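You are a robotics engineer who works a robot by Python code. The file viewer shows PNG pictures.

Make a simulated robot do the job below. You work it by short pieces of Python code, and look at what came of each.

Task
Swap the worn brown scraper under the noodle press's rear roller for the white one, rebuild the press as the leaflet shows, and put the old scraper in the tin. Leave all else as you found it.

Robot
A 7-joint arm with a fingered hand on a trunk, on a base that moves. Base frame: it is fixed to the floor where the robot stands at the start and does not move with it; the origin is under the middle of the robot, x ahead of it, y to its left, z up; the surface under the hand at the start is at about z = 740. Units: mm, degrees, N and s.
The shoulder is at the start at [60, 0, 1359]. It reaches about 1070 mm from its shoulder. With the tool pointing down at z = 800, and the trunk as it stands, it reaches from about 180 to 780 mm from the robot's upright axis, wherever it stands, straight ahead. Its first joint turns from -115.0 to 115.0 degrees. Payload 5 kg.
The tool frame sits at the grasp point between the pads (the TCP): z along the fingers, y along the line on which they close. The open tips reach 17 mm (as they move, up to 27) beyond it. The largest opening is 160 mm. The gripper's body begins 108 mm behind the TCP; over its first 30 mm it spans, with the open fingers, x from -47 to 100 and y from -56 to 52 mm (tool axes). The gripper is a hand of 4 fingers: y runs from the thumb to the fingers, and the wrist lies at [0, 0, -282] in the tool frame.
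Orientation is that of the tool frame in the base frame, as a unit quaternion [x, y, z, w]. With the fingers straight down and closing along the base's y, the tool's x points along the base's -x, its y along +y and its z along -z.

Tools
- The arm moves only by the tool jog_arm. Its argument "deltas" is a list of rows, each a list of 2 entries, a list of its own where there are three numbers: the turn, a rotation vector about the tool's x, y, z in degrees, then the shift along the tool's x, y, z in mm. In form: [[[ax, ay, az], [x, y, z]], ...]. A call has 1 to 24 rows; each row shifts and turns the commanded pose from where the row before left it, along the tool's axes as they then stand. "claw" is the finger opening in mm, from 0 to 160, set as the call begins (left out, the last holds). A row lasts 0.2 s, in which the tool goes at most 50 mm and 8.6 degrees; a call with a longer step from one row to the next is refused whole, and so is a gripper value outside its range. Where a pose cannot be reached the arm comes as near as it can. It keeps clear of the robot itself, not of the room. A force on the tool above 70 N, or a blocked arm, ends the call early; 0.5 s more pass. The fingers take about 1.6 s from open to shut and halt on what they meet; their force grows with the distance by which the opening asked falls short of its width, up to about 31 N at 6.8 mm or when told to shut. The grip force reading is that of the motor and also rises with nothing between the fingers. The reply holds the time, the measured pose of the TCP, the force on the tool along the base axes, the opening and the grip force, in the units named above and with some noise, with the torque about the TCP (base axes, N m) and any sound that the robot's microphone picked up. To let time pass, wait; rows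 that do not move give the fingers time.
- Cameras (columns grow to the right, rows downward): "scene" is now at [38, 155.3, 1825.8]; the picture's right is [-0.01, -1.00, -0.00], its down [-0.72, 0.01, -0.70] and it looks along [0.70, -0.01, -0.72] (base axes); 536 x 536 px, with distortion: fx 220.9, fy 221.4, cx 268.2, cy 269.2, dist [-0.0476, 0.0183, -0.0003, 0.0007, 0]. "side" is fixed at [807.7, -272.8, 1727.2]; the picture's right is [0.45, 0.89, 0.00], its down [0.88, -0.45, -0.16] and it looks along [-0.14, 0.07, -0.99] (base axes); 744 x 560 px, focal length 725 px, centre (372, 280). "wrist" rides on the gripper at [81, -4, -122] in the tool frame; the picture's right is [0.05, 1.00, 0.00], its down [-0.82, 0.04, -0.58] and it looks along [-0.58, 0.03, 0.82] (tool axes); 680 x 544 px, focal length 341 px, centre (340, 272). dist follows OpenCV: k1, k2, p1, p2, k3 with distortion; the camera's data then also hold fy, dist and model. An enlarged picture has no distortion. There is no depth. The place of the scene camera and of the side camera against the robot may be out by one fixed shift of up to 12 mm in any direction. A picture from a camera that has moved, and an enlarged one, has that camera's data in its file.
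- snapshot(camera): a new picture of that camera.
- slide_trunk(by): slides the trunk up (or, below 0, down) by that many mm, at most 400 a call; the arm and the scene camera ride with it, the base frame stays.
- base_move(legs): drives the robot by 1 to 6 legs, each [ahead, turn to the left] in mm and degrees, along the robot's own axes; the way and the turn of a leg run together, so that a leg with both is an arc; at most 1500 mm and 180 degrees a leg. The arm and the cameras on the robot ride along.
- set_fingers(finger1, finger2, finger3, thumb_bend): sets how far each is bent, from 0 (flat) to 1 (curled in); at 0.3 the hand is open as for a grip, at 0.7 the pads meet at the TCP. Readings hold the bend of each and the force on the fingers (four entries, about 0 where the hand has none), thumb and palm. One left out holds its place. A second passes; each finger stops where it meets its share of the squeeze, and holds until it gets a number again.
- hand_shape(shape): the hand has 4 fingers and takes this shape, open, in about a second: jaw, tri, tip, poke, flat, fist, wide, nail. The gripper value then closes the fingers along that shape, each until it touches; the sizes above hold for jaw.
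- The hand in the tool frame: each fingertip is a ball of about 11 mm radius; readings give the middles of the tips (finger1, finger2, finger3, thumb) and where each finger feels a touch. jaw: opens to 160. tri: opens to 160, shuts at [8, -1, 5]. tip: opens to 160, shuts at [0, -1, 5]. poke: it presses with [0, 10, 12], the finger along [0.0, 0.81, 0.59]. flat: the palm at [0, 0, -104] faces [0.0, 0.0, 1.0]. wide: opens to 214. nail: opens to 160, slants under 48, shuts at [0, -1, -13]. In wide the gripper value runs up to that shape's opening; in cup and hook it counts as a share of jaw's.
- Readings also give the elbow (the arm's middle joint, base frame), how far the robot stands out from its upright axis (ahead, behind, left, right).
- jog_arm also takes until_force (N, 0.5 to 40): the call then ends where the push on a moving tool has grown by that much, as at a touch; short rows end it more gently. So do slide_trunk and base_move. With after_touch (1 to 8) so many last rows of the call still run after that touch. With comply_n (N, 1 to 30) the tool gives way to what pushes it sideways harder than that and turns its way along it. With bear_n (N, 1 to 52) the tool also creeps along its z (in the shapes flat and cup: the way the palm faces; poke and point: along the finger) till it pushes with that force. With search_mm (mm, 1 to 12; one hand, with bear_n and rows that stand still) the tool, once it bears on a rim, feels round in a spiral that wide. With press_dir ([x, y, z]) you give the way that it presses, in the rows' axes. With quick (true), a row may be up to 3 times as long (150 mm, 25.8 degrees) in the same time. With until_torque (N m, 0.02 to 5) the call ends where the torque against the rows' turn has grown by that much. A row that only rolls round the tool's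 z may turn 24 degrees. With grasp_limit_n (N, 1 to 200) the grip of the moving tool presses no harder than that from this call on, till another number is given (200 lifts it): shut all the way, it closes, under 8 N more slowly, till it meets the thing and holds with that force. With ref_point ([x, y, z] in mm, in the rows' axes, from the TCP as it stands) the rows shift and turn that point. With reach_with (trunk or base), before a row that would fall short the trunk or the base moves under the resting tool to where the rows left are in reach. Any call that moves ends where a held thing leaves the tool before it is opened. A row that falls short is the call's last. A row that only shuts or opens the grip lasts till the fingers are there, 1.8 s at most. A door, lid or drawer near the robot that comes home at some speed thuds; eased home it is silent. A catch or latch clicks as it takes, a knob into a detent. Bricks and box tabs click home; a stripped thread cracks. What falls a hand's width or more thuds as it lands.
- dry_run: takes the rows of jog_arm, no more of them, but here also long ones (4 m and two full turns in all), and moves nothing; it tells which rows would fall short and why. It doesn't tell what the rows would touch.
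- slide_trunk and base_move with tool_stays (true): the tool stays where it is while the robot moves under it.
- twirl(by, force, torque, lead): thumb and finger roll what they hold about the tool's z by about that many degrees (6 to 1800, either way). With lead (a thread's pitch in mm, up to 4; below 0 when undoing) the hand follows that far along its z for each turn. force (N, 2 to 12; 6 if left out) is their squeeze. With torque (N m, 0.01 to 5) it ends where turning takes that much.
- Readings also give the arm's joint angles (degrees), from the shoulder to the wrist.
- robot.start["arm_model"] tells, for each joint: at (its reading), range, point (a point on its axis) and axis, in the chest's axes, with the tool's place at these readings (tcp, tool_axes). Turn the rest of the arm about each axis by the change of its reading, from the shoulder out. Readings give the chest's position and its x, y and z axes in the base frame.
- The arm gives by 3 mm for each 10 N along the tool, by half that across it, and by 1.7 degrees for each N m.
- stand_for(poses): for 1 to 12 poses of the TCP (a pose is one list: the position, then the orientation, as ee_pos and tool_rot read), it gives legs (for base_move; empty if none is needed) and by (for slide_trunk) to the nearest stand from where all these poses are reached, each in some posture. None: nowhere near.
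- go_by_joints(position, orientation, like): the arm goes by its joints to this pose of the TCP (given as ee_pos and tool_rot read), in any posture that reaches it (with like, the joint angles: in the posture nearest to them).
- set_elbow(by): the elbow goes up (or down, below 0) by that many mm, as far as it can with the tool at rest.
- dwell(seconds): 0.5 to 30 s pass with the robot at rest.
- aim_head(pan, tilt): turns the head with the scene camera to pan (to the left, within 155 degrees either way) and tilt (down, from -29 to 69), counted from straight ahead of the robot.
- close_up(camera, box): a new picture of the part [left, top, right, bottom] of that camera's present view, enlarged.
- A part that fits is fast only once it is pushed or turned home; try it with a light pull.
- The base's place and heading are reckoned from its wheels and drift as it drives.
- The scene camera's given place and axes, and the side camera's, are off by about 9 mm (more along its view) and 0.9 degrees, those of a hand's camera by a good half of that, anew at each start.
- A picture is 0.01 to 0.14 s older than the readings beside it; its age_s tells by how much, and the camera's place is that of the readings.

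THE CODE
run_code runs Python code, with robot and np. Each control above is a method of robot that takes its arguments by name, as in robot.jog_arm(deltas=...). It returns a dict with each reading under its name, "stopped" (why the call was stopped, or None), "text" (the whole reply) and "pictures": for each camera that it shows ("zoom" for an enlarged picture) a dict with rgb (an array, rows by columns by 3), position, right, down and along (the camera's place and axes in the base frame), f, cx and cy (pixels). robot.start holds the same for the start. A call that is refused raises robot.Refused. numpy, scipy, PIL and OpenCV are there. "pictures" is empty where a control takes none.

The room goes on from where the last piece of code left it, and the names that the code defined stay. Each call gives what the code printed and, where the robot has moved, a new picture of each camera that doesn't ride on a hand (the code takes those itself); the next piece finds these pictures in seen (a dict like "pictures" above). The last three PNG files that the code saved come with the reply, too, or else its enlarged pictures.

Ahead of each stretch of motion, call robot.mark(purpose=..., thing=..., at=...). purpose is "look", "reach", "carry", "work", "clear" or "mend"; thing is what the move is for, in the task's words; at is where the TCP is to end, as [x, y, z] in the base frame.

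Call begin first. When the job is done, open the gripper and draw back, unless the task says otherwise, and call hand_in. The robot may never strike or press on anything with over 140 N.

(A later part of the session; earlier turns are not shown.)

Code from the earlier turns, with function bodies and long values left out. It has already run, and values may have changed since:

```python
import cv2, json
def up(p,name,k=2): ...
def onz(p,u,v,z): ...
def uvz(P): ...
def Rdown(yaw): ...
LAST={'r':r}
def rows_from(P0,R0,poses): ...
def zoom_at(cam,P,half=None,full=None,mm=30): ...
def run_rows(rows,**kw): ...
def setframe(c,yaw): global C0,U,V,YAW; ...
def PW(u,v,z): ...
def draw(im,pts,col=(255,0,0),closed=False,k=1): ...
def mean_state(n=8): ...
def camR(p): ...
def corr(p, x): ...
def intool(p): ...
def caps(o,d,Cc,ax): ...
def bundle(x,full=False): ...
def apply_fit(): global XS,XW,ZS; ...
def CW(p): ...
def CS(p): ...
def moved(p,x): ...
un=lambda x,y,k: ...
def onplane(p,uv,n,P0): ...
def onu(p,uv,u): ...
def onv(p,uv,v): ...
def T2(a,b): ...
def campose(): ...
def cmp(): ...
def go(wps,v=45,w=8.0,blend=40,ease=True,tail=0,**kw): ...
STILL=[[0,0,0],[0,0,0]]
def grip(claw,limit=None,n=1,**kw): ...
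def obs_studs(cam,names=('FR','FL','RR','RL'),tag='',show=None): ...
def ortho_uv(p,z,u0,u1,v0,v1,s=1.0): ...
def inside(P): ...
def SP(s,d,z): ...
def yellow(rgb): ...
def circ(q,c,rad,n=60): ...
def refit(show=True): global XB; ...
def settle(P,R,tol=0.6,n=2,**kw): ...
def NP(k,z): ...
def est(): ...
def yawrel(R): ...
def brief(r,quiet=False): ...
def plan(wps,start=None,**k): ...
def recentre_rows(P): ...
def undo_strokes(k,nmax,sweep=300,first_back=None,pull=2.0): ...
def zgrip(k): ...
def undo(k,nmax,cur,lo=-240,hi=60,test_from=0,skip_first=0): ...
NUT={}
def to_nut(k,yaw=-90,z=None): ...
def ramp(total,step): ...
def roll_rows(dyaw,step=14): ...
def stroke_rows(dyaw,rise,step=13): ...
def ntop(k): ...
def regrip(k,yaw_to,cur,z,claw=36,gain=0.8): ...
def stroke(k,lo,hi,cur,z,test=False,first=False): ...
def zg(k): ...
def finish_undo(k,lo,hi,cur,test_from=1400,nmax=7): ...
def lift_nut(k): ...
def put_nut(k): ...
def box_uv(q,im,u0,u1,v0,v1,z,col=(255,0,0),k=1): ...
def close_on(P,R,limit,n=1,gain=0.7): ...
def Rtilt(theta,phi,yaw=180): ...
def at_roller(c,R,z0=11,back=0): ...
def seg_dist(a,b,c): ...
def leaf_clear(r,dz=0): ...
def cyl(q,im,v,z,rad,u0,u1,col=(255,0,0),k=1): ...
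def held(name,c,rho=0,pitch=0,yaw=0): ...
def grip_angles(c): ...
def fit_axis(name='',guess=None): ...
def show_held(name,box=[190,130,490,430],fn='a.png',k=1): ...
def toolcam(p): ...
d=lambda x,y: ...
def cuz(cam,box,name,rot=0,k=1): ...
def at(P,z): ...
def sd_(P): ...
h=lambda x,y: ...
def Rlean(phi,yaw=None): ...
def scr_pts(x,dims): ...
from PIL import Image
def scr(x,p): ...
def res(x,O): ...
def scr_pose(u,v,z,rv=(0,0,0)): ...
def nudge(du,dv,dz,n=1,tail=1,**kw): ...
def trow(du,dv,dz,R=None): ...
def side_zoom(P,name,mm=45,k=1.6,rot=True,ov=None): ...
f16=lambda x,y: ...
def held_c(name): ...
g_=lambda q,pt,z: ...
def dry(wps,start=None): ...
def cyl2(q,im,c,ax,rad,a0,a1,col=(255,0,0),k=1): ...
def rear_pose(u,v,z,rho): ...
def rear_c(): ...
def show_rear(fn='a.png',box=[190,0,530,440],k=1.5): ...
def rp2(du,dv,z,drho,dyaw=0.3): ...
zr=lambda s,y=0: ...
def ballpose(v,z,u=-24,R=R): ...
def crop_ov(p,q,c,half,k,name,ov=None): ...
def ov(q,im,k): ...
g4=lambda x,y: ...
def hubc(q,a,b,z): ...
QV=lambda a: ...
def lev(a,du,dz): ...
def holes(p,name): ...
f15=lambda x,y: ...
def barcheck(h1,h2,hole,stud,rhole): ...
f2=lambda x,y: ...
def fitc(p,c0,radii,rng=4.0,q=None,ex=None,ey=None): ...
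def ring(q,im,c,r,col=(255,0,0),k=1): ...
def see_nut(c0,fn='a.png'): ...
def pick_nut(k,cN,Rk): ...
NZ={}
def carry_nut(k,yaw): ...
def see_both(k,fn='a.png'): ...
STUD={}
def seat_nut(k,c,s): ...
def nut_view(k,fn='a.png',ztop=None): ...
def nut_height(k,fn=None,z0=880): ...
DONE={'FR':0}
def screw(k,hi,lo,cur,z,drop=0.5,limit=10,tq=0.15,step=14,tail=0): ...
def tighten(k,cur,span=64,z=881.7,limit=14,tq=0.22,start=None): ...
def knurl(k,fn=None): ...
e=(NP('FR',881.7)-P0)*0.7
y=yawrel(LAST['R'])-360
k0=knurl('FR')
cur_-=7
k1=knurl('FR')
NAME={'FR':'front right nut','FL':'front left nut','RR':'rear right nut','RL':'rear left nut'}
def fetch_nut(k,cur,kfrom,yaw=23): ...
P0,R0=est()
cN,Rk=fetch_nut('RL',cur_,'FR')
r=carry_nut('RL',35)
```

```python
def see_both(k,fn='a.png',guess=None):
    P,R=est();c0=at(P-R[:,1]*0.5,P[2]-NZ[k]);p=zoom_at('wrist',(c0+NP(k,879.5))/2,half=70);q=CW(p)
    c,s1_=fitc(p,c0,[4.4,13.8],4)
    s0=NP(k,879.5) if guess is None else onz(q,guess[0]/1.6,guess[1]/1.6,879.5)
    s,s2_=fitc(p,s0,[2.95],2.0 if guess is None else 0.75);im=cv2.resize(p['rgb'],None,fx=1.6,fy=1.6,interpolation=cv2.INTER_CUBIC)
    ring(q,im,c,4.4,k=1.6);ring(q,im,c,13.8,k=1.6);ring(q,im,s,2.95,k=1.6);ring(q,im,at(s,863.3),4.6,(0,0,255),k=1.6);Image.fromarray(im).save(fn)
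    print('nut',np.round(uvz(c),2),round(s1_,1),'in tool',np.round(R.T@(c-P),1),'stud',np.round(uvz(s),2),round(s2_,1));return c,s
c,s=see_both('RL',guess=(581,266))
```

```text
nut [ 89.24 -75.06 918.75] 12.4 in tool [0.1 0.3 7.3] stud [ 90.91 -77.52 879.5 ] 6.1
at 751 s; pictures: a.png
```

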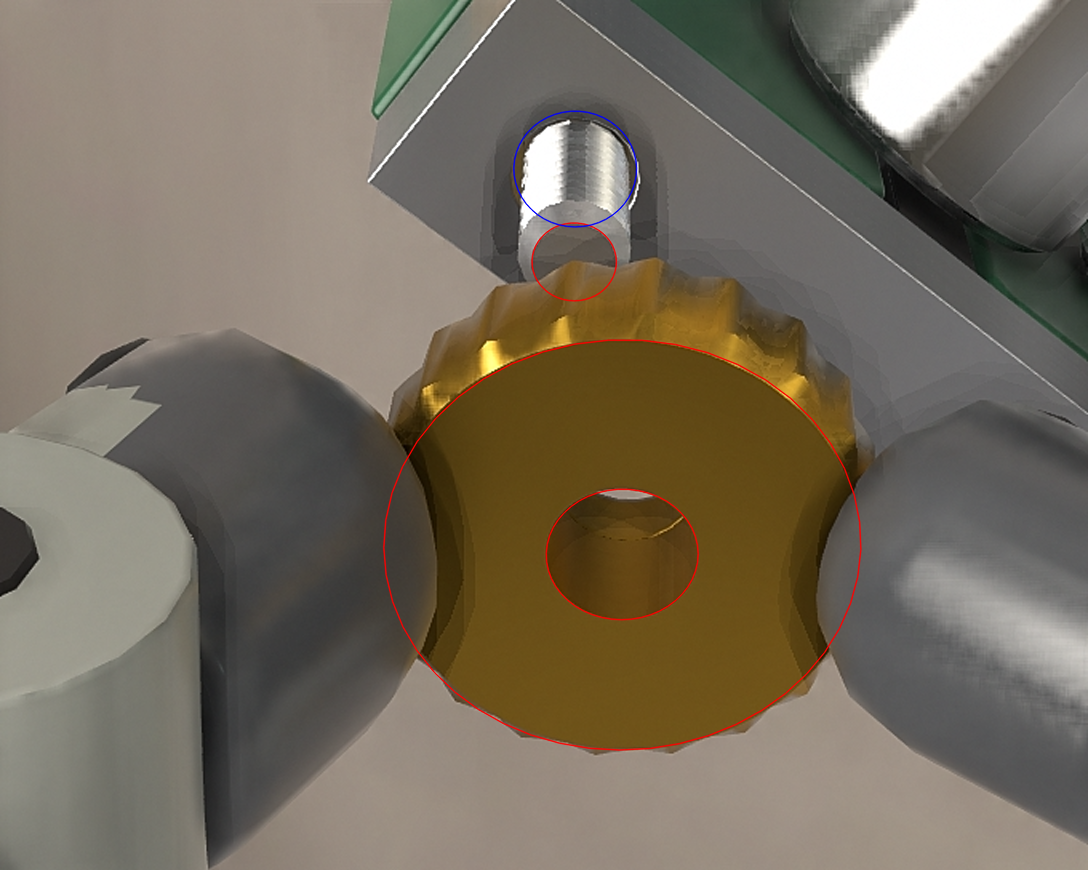

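```python
k='RL'
r=seat_nut(k,c,s)
z0_=nut_height(k,'b.png')
def first_stroke(k,lo):
    DONE[k]=0;hi=yawrel(LAST['R'])
    robot.mark(purpose='work',thing=NAME[k],at=NP(k,882).tolist())
    r=brief(run_rows(stroke_rows(lo-hi,-1.7,14),until_force=12,until_torque=0.15))
    if not r['stopped']: DONE[k]+=hi-lo
    print(r['joint angles'],r['elbow'],r["joints allow a turn about the tool's z of"])
    return nut_height(k,'a.png')
if 881.5<z0_<883.3:
    rr=robot.dry_run(deltas=[[[0,0,104],[0,0,0]]]*3+[[[0,0,20],[0,0,0]]]);print(rr['text'][:300])
    z1_=first_stroke(k,-277);cur_=-277
```

```text
t 752.5 uvz [ 91.4 -78.6 903.4] yaw 35.4 zdir [-0.4 -0. ] F [ 1.   0.1 -0.8] M [ 0.02 -0.02  0.  ] gap 22.0 grip 9.9 ff [0.1, 8.3, 0.0, 0.0, 7.5] q7 -170.9 
t 754.9 uvz [ 90.8 -78.2 889.9] yaw 35.4 zdir [-0.3 -0. ] F [-0.3 -0.3  0.5] M [-0.02 -0.05  0.03] gap 22.0 grip 9.9 ff [0.1, 8.5, 0.1, 0.0, 8.8] q7 -169.9 STOP stopped in row 10: the force on the tool changed by as much as was ask
nut top 882.6 xy err [-0.4 -0.5] [None, [-0.7, 14.3, 8.1], None, [0.8, -13.0, 7.7]]
   nut top 882.36 stud [ 90.3 -78.1] 8.6 13.1
every row is in reach
fingertips at the last pose, as now bent (base frame): [[809.0, 9.0, 885.0], [882.0, 37.0, 883.0], [811.0, 69.0, 885.0], [927.0, 35.0, 885.0]]
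t 761.0 uvz [ 91.3 -77.4 889.4] yaw 82.9 zdir [-0.1 -0.1] F [0.3 0.5 3.1] M [ 0.01 -0.06  0.03] gap 22.0 grip 10.1 ff [0.1, 9.3, 0.0, 0.0, 9.5] q7 123.4 
[-17.8, 63.6, -24.8, 49.0, -1.1, 84.4, 123.4] [526.9, 120.4, 1262.1] [60.0, -310.0]
   nut top 881.40 stud [ 90.4 -76.9] 9.8 12.9
at 761 s; pictures: scene, side, b.png, a.png
```

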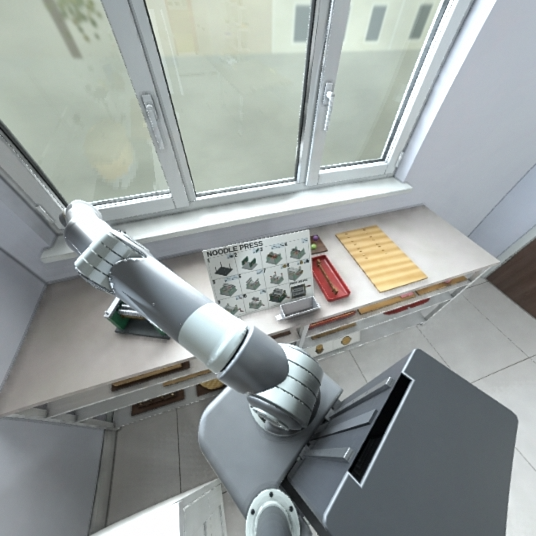

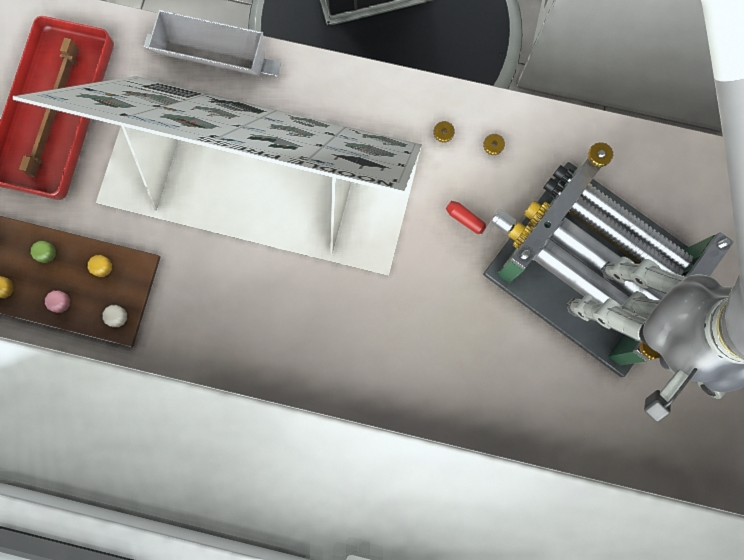

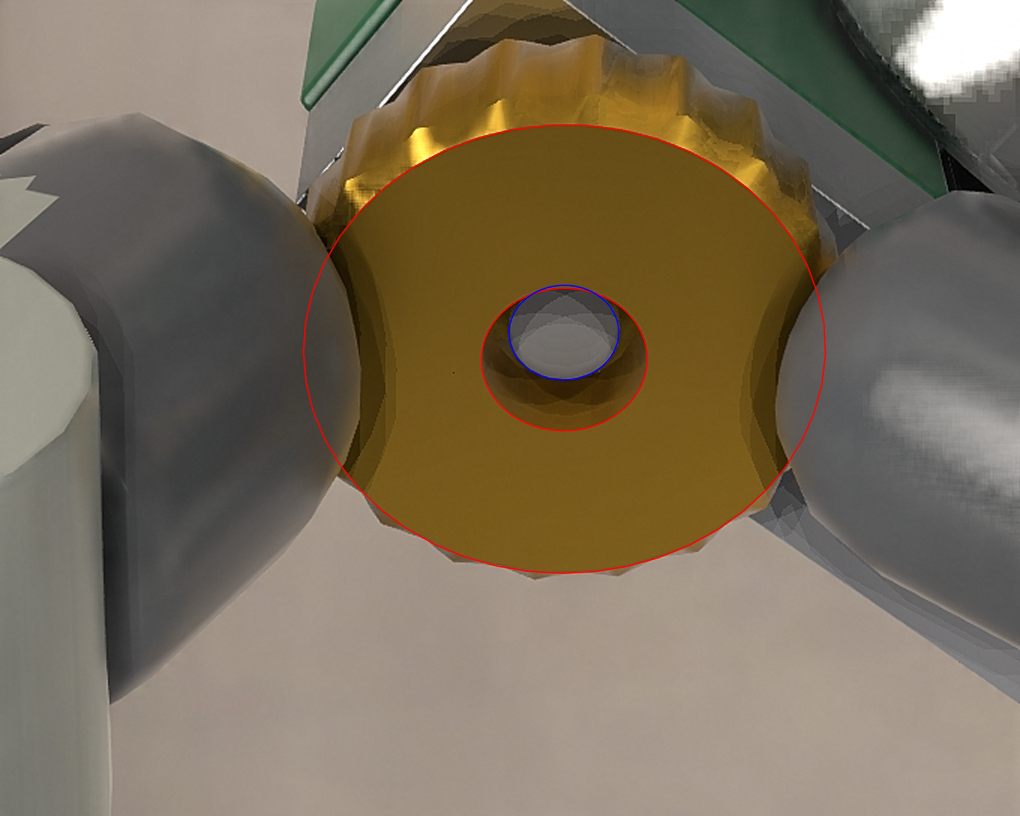

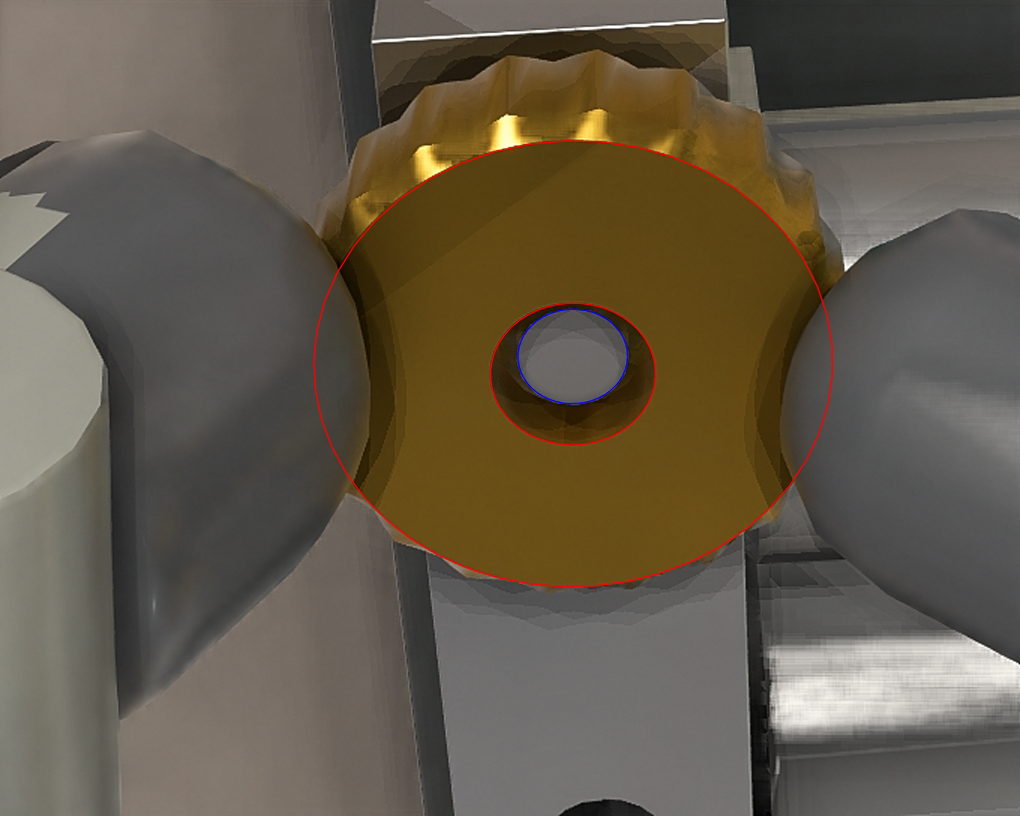

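```python
def run_down(k,cur,hi,lo,ztop):
    for i in range(6):
        rem=(ztop-877.27)/1.01*300
        last=rem<=hi+228+45
        n=int(np.ceil((rem-(hi+228))/(hi-lo+8))) if not last else 0
        if last: h_,l_=min(hi,-228+max(rem,40)),-228
        else: h_,l_=hi,max(lo,hi-(rem-(hi+228))/n)
        y=screw(k,h_,l_,cur,885.3,0.5,tq=0.13)
        if y is None: return None,ztop
        cur=y;ztop=nut_height(k,'a.png')
        if LAST['r']['stopped'] or last: break
    return cur,ztop
cur_,zt=run_down('RL',cur_,28,-295,z1_)
print(cur_,zt,DONE)
if cur_ is not None and -245<cur_<-220 and zt<877.6:
    k0=knurl('RL');cur_=tighten('RL',cur_,span=68,tq=0.2);zt=nut_height('RL','a.png');k1=knurl('RL')
```

```text
t 775.8 uvz [ 90.2 -78.  883.4] yaw 65.1 zdir [-0.3  0.1] F [2.3 0.8 0.1] M [-0.02 -0.02  0.03] gap 23.9 grip 10.1 ff [0.0, 7.3, 0.0, 0.1, 9.4] q7 139.1 
   nut top 880.24 stud [ 90.9 -77.6] 10.8 14.2
t 789.7 uvz [ 90.9 -78.6 884.1] yaw 75.1 zdir [-0.2  0.1] F [-0.3 -0.7  1.2] M [-0.01 -0.09  0.04] gap 22.2 grip 9.7 ff [0.1, 10.1, 0.0, 0.1, 9.8] q7 129.8 
   nut top 879.25 stud [ 90.7 -78. ] 10.5 13.5
t 799.7 uvz [ 91.1 -77.6 884.8] yaw -138.7 zdir [-0.  -0.1] F [2.2 3.4 0.6] M [0.04 0.01 0.04] gap 22.9 grip 9.9 ff [0.1, 8.2, 0.1, 0.1, 8.7] q7 -3.3 
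   nut top 878.50 stud [ 91.  -78.1] 8.0 12.8
t 807.5 uvz [ 90.  -75.8 885.1] yaw -81.5 zdir [0.2 0.3] F [ 0.9  2.4 -0.4] M [0.01 0.02 0.07] gap 23.6 grip 9.6 ff [0.1, 10.1, 0.0, 0.0, 8.2] q7 -57.7 
   nut top 878.06 stud [ 89.1 -77.6] 15.5 29.9
t 815.8 uvz [ 91.9 -77.3 885.8] yaw 131.9 zdir [0.4 0. ] F [4.1 0.1 0.9] M [ 0.02 -0.07  0.01] gap 24.3 grip 10.0 ff [0.0, 6.8, 0.1, 0.0, 9.7] q7 79.2 
   nut top 877.31 stud [ 90.9 -75.7] 10.1 15.1
-228.05354467860582 877.3058034586884 {'FR': np.float64(1610.3927034246713), 'RL': np.float64(1459.4132285790668)}
   knurl n 20 phase -1.6 amp 0.05 yaw 131.9
t 822.7 uvz [ 90.8 -76.6 880.8] yaw 64.5 zdir [-0.2  0.1] F [ 4.3  4.5 -1.8] M [0.05 0.02 0.15] gap 25.1 grip 13.9 ff [0.1, 12.4, 0.0, 0.0, 14.9] q7 140.4 
   turned 67 total 1527
   nut top 877.18 stud [ 92.1 -77.2] 8.5 14.7
   knurl n 20 phase 3.9 amp 0.06 yaw 64.5
at 823 s; pictures: scene, side, a.png
```

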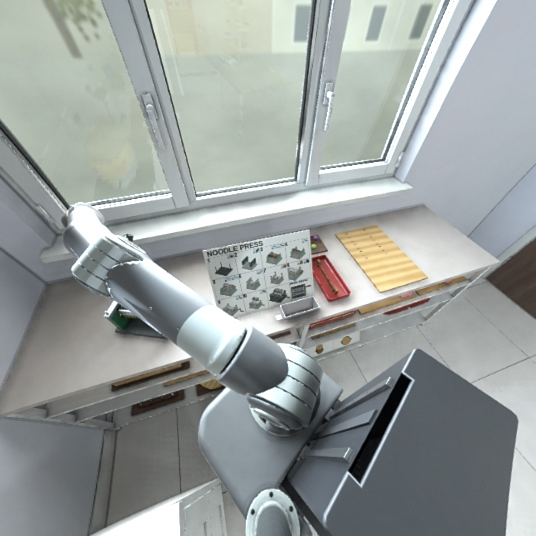

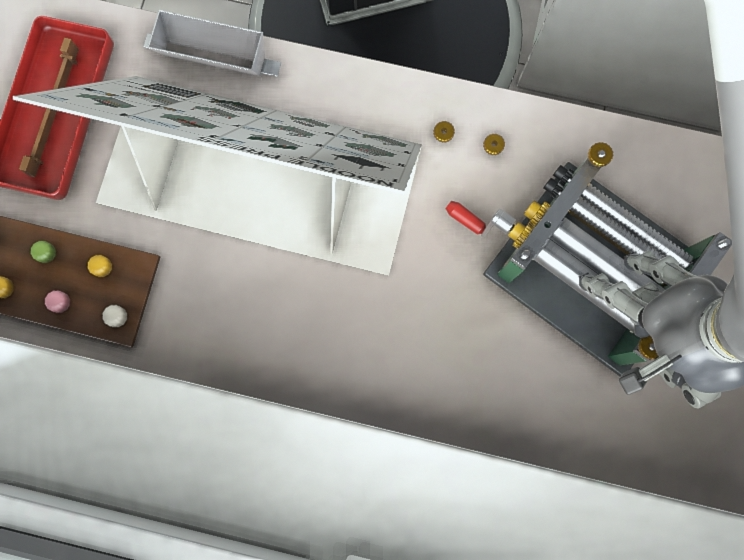

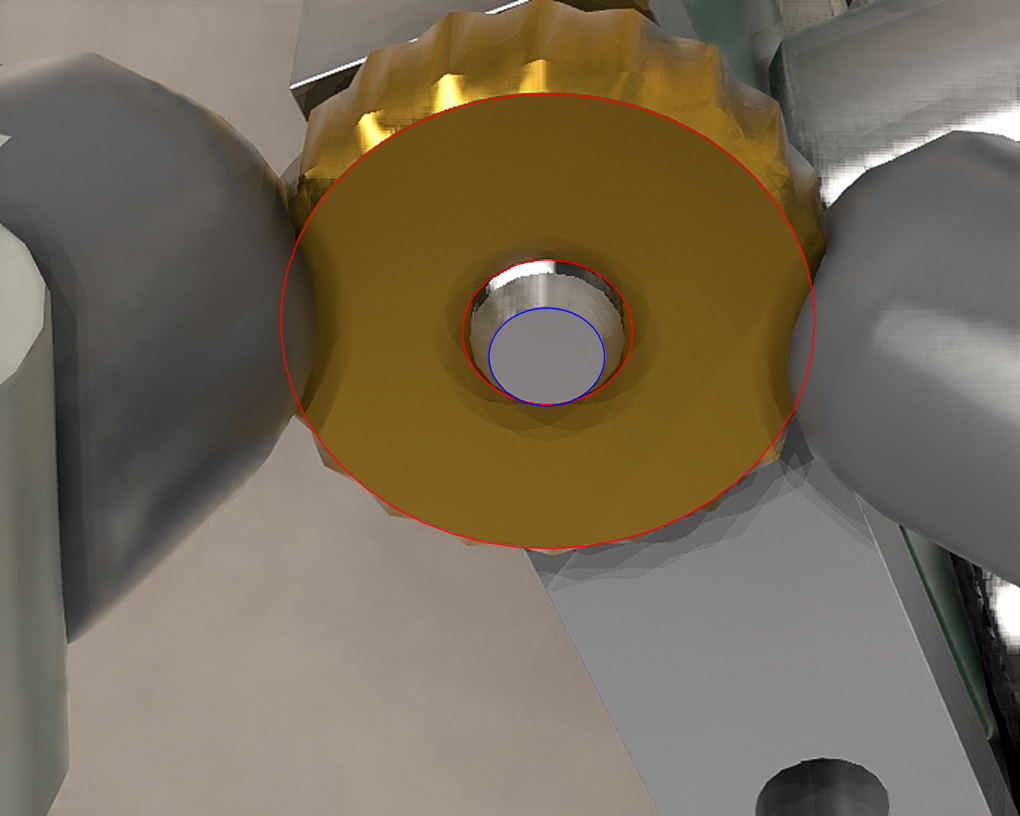

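```python
def firm(k,deg=8):
    k0=knurl(k);n=int(np.ceil(deg/4))
    r=brief(robot.jog_arm(deltas=[[[0,0,deg/n],[0,0,0]]]*n+[STILL]*2,until_torque=0.14))
    k1=knurl(k);dd=(k1-k0+12)%18-12;print('   nut followed by %.1f of %.0f'%(-dd,deg));return -dd,r
dd,r=firm('RL');cur_-=8
```

```text
knurl n 20 phase 3.9 amp 0.06 yaw 64.5
t 823.6 uvz [ 90.8 -76.4 881.2] yaw 56.7 zdir [-0.2  0. ] F [ 3.8  4.2 -2. ] M [0.03 0.03 0.22] gap 24.9 grip 13.9 ff [0.0, 12.9, 0.1, 0.1, 14.4] q7 147.6 
   knurl n 20 phase -2.1 amp 0.06 yaw 56.7
   nut followed by 6.0 of 8
at 824 s; pictures: scene, side, 1493_zoom.png, 1498_zoom.png
```

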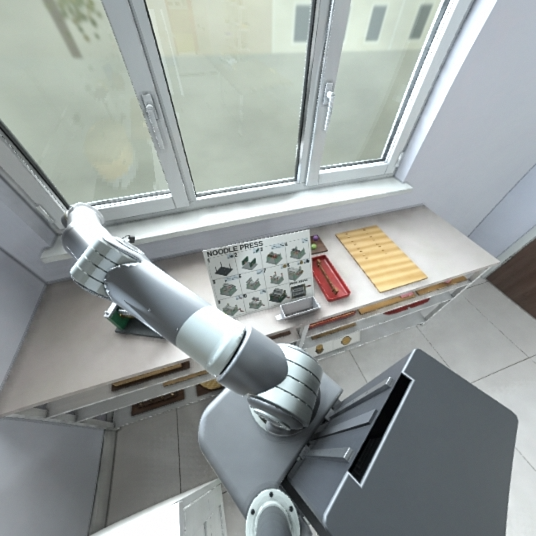

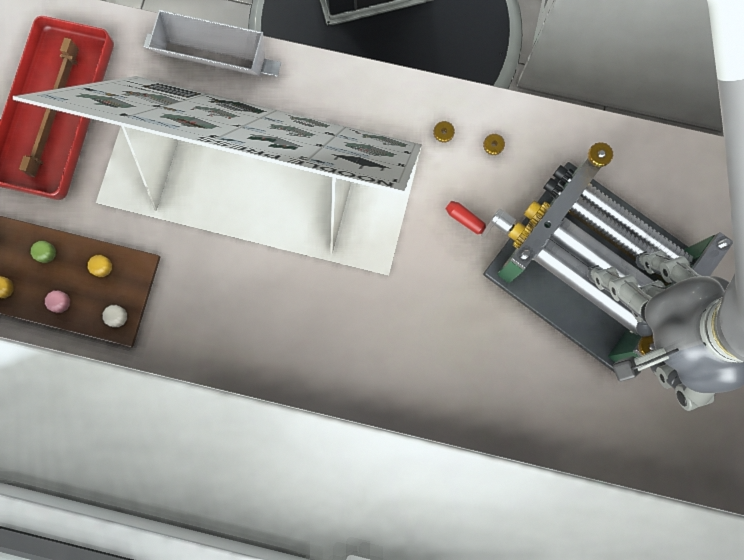

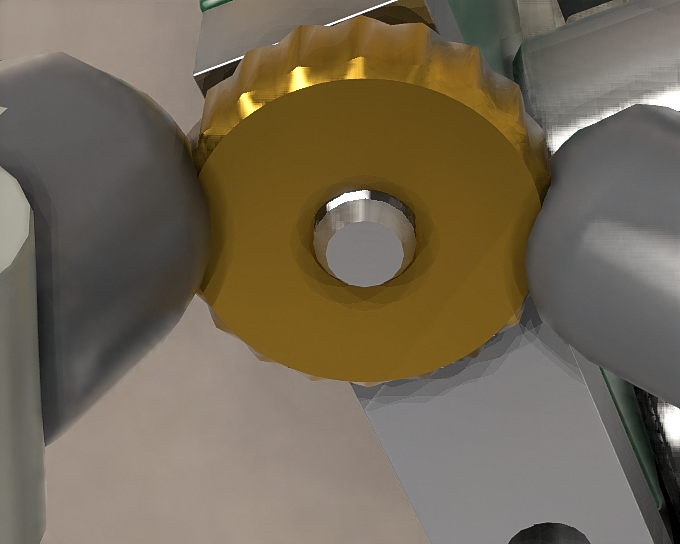

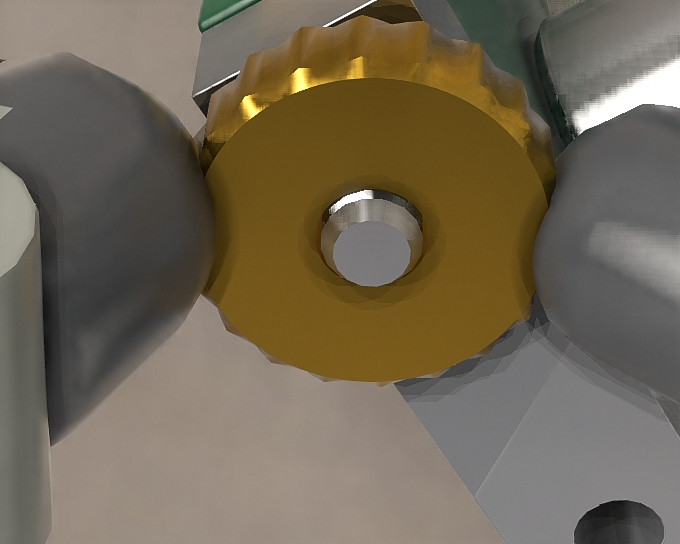

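```python
dd,r=firm('RL',9);cur_-=9
zt=nut_height('RL','a.png')
```

```text
knurl n 20 phase -2.1 amp 0.06 yaw 56.7
t 825.1 uvz [ 90.6 -77.5 881.3] yaw 47.4 zdir [-0.3  0.1] F [ 3.   3.5 -1.5] M [0.02 0.02 0.17] gap 24.5 grip 14.0 ff [0.0, 12.7, 0.1, 0.0, 11.9] q7 155.8 
   knurl n 20 phase -7.8 amp 0.06 yaw 47.4
   nut followed by 5.7 of 9
   nut top 877.25 stud [ 91.6 -78.3] 8.6 14.8
at 825 s; pictures: scene, side, a.png
```

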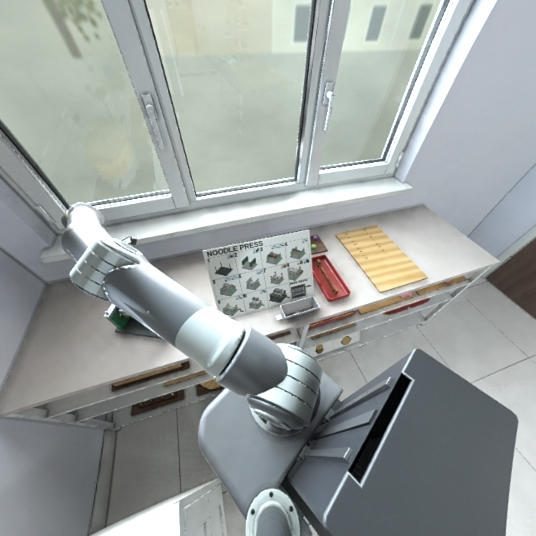

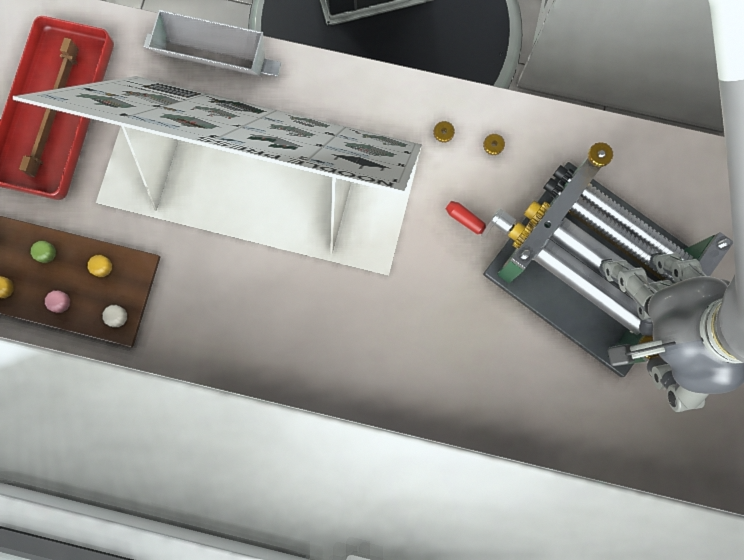

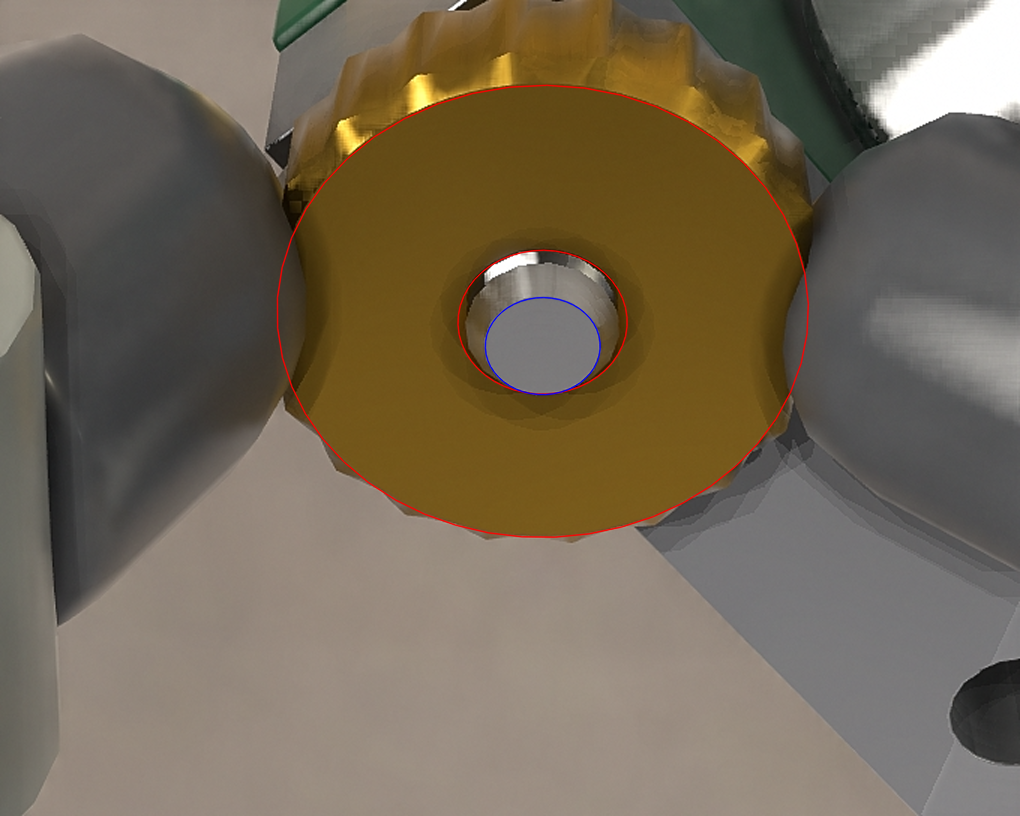

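```python
cur_=tighten('RL',cur_,span=50,z=881.3,limit=18,tq=0.25,start=-250)
zt=nut_height('RL','a.png')
if not LAST['r']['stopped']: dd,r=firm('RL',8);cur_-=8
```

```text
t 833.8 uvz [ 90.8 -77.2 880.2] yaw 81.4 zdir [-0.3 -0.5] F [ 2.9 -1.   0.5] M [-0.04 -0.01  0.24] gap 23.4 grip 18.2 ff [0.0, 15.8, 0.0, 0.1, 18.7] q7 125.1 STOP stopped in row 7: the torque grew by the amount asked; the commanded p
   turned 29 total 1555
   nut top 877.23 stud [ 90.9 -77.1] 8.2 14.8
at 834 s; pictures: scene, side, a.png
```

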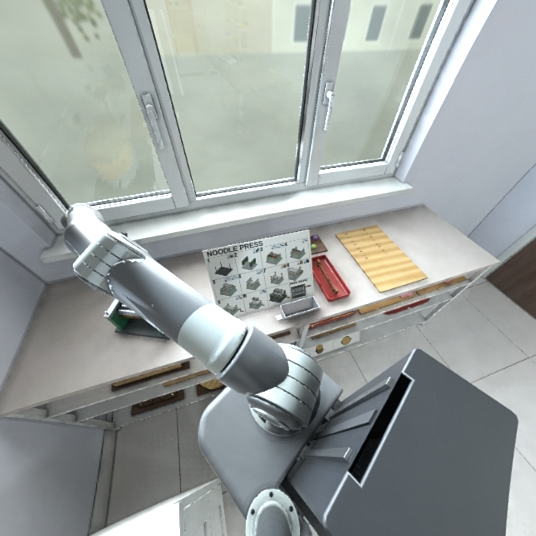

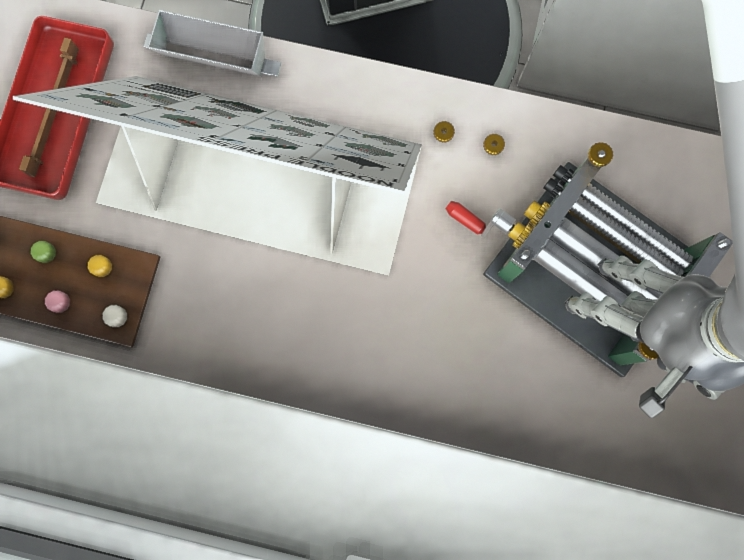

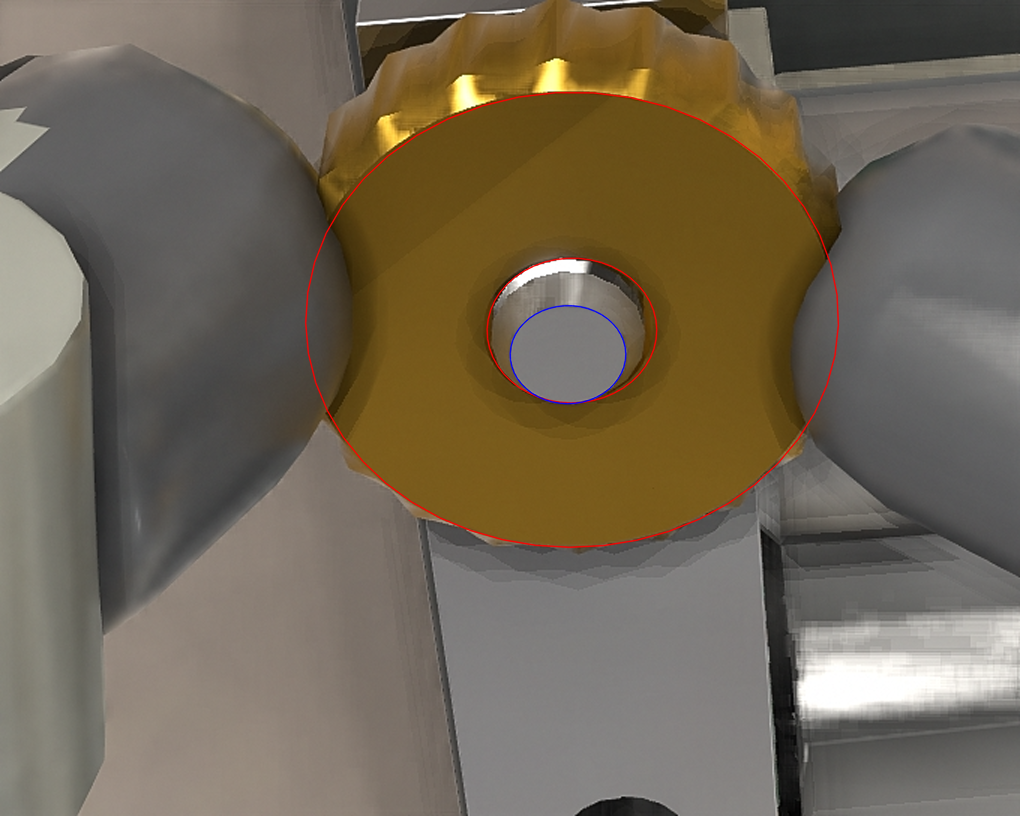

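```python
def pick_nut(k,cN,Rk):
    Pg=at(cN+Rk[:,1]*0.8,759.6)
    r=go([(at(Pg,771),Rk)],v=12,ease=False)
    r=go([(Pg,Rk)],v=4,ease=False,until_force=3)
    P,R=est();Pc=at(Pg,max(759.6,P[2]) if r['stopped'] else 759.6)
    r=close_on(Pc,Rk,10,n=3,gain=0.6)
    assert 20<r['finger_gap']<29
    NZ[k]=LAST['P'][2]-754.8
    return r
def carry_nut(k,yaw):
    P0,R0=est();Rr=Rdown(YAW+yaw)
    robot.mark(purpose='carry',thing=NAME[k],at=NP(k,887).tolist())
    T=NP(k,933)+Rr[:,1]*0.5
    return go([(at(P0,860),R0),(at(P0+0.1*(T-P0),932),R0),(T,Rr)],v=36,w=6,blend=18,tail=2)
cN,Rk=fetch_nut('FL',cur_,'RL',yaw=22)
pick_nut('FL',cN,Rk)
r=carry_nut('FL',32)
print(r['joint angles'],r["joints allow a turn about the tool's z of"])
c,s=see_both('FL')
```

```text
t 844.4 uvz [-209.8   62.6  788.9] yaw 22.0 zdir [-0.2  0.3] F [ 0.3 -0.7  0.6] M [0.01 0.   0.02] gap 39.2 grip 0.0 ff [0.0, 0.0, 0.0, 0.0, 0.0] q7 -122.1 
nut [-208.42   57.98  754.8 ] 15.72
t 845.4 uvz [-211.    57.6  769.2] yaw 22.0 zdir [ 0.4 -0.2] F [-0.1  0.6  0. ] M [ 0.01 -0.   -0.01] gap 39.2 grip 0.0 ff [0.0, 0.1, 0.1, 0.0, 0.0] q7 -119.1 
t 846.4 uvz [-206.7   58.6  759.5] yaw 21.9 zdir [-0.1 -0.2] F [ 0.5  0.3 -0.1] M [ 0.01 -0.03 -0.01] gap 39.2 grip 0.1 ff [0.0, 0.1, 0.0, 0.0, 0.0] q7 -118.1 
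t 847.7 uvz [-209.9   57.6  760.8] yaw 22.0 zdir [-0.  -0.3] F [-0.3 -0.   0.2] M [-0.01  0.   -0.01] gap 23.7 grip 10.7 ff [0.0, 9.0, 0.0, 0.0, 9.1] q7 -118.0 
   touch [None, [-216.3, 71.0, 754.2], None, [-204.3, 44.5, 756.1]]
t 851.1 uvz [ 88.6  77.  930.9] yaw 31.9 zdir [-0.1  0.4] F [ 0.6 -0.1 -0.3] M [-0.01 -0.03  0.02] gap 21.9 grip 10.2 ff [0.0, 9.2, 0.0, 0.0, 9.0] q7 -147.4 
[-0.6, 50.8, 32.3, 70.9, -48.6, 77.7, -147.4] [360.0, -30.0]
nut [ 88.98  77.04 924.89] 13.2 in tool [-0.3 -0.2  6. ] stud [ 90.27  76.79 879.5 ] 5.2
at 851 s; pictures: scene, side, b.png, a.png
```

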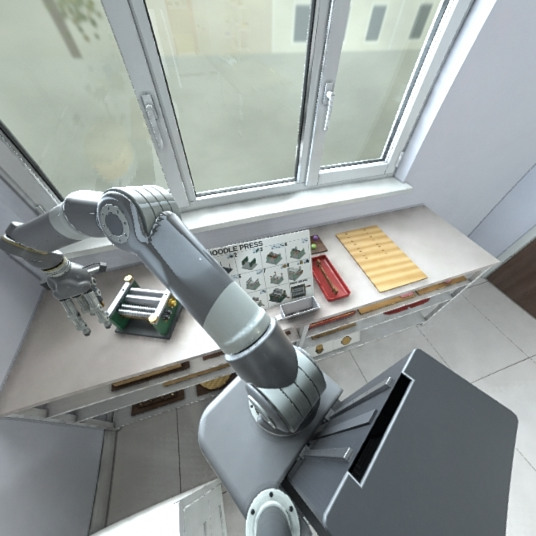

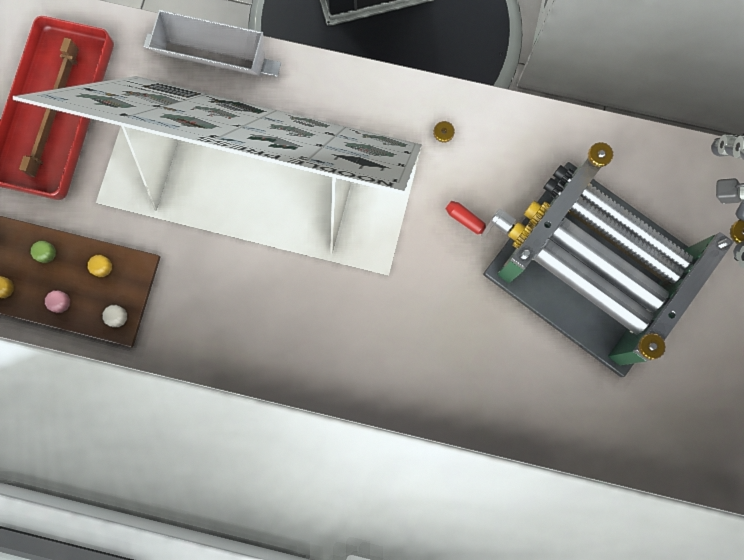

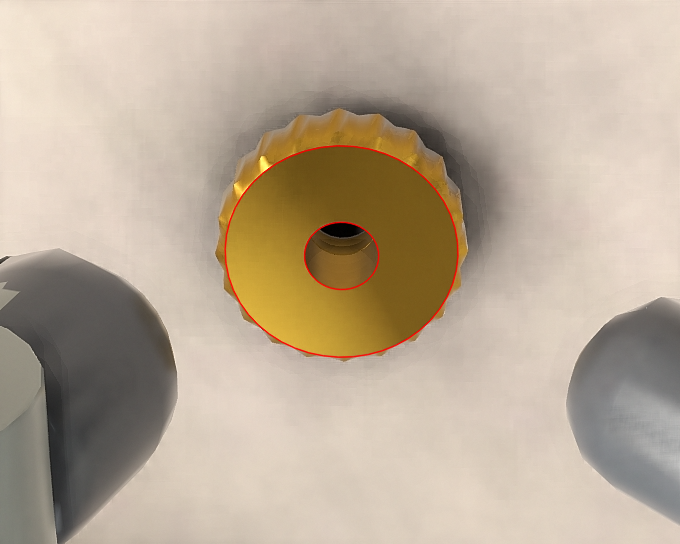

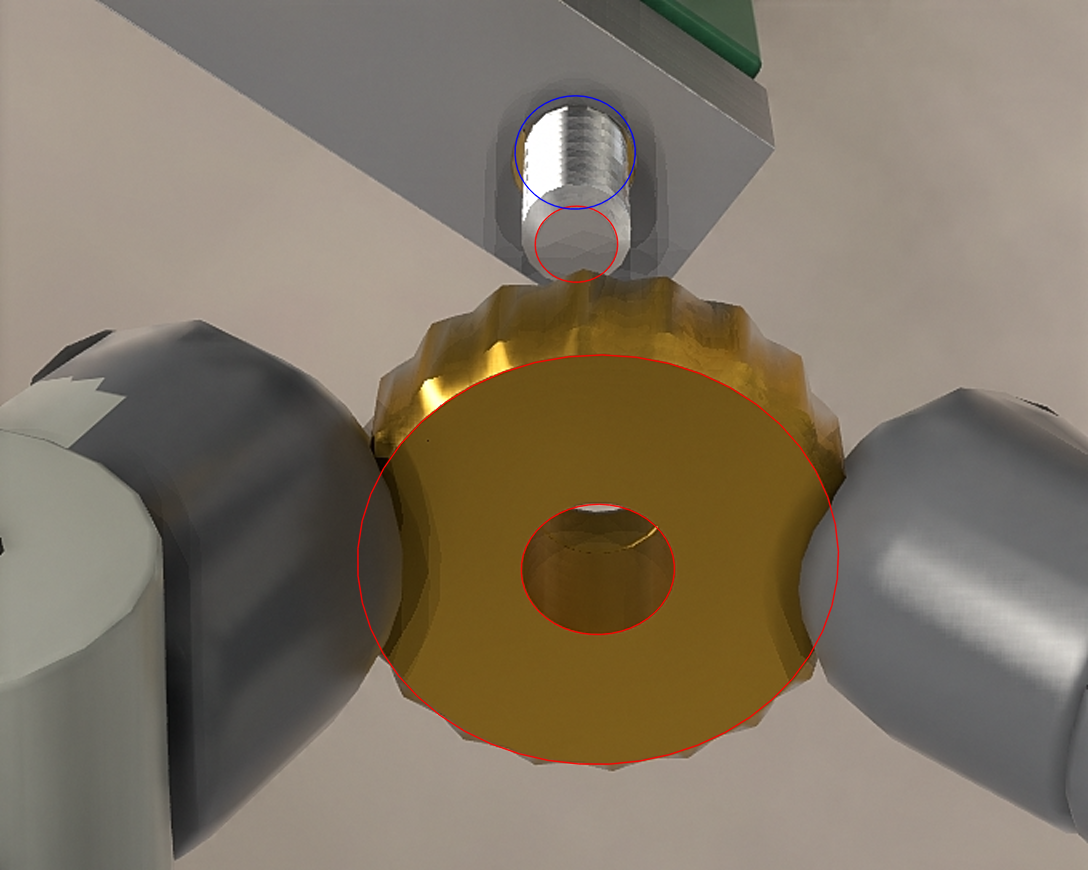

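```python
k='FL'
r=seat_nut(k,c,s)
z0_=nut_height(k,'b.png')
if 881.5<z0_<883.3:
    rr=robot.dry_run(deltas=[[[0,0,104],[0,0,0]]]*3+[[[0,0,25],[0,0,0]]]);print(rr['text'][:200])
    z1_=first_stroke(k,-280);cur_=-280
```

```text
t 852.4 uvz [ 92.2  77.9 903.5] yaw 31.9 zdir [0.  0.4] F [ 0.2  0.4 -0.5] M [ 0.03  0.01 -0.02] gap 21.9 grip 10.0 ff [0.0, 9.1, 0.0, 0.0, 9.1] q7 -145.8 
t 853.9 uvz [ 89.5  78.4 898.9] yaw 31.9 zdir [-0.   0.5] F [-0.8  3.1  1.1] M [-0.03  0.01 -0.02] gap 15.7 grip 9.6 ff [0.0, 7.2, 0.0, 0.0, 4.9] q7 -145.5 STOP stopped in row 5: the force on the tool changed by as much as was aske
nut top 892.9 xy err [-0.4  1.6] [None, [-0.5, 8.2, 7.3], None, [-0.3, -16.8, 16.4]]
   nut top 878.67 stud [90.6 77. ] 3.8 5.9
at 854 s; pictures: scene, side, b.png
```

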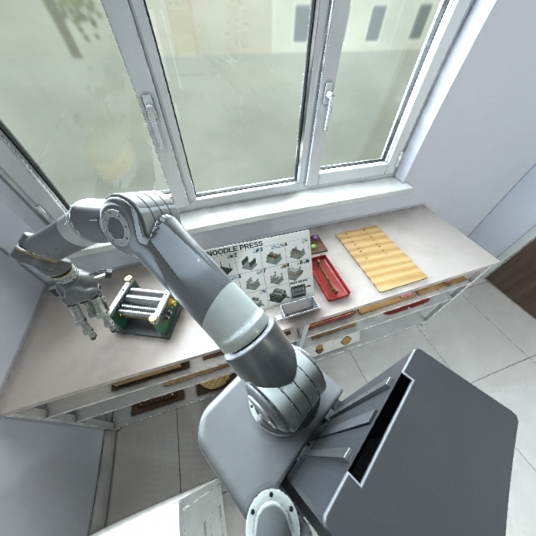

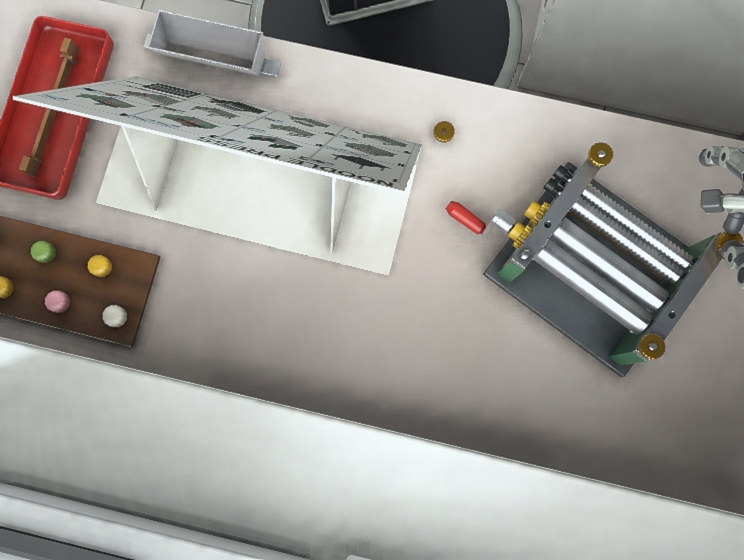

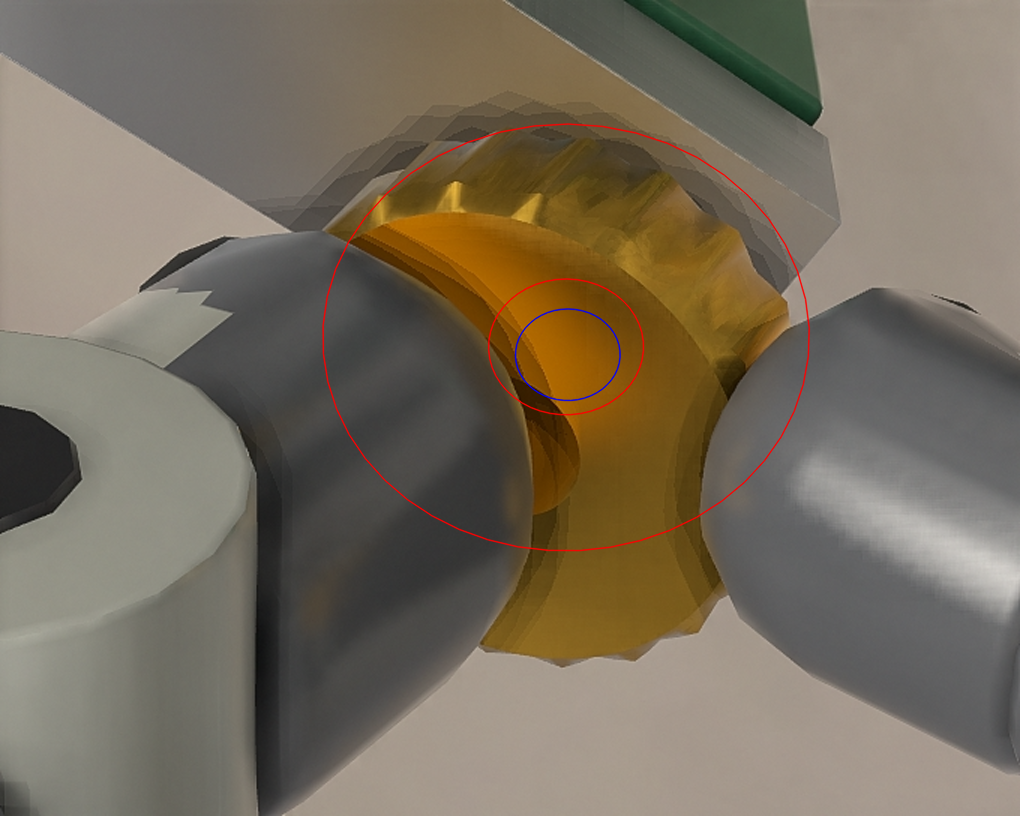

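```python
r=LAST['r'];print(r['fingertips'],r['touch'],r['finger forces'],r['bend'])
P,R=est();print('stud in tool',np.round(R.T@(NP('FL',879.5)-P),1),np.round(R.T@(STUD['FL']-P),1))
pw=zoom_at('wrist',NP('FL',885),half=60);up(pw,'a.png',2)
ps=robot.close_up(camera='side',box=[690,215,744,256])['pictures']['zoom'];up(ps,'b.png',2)
pc=zoom_at('scene',NP('FL',885),half=14);up(pc,'c.png',2)
```

```text
[[30.1, 93.7, 4.8], [0.6, 15.1, 4.8], [-29.8, 95.5, 4.0], [0.4, -16.2, 2.0]] [None, [-0.5, 8.2, 7.3], None, [-0.3, -16.8, 16.4]] [0.0, 7.2, 0.0, 0.0, 4.9, 0.1] [0.27, 0.68, 0.27, 0.67]
stud in tool [-0.1 -0.7 19.4] [ 0.3 -2.  19.3]
at 854 s; pictures: a.png, b.png, c.png
```

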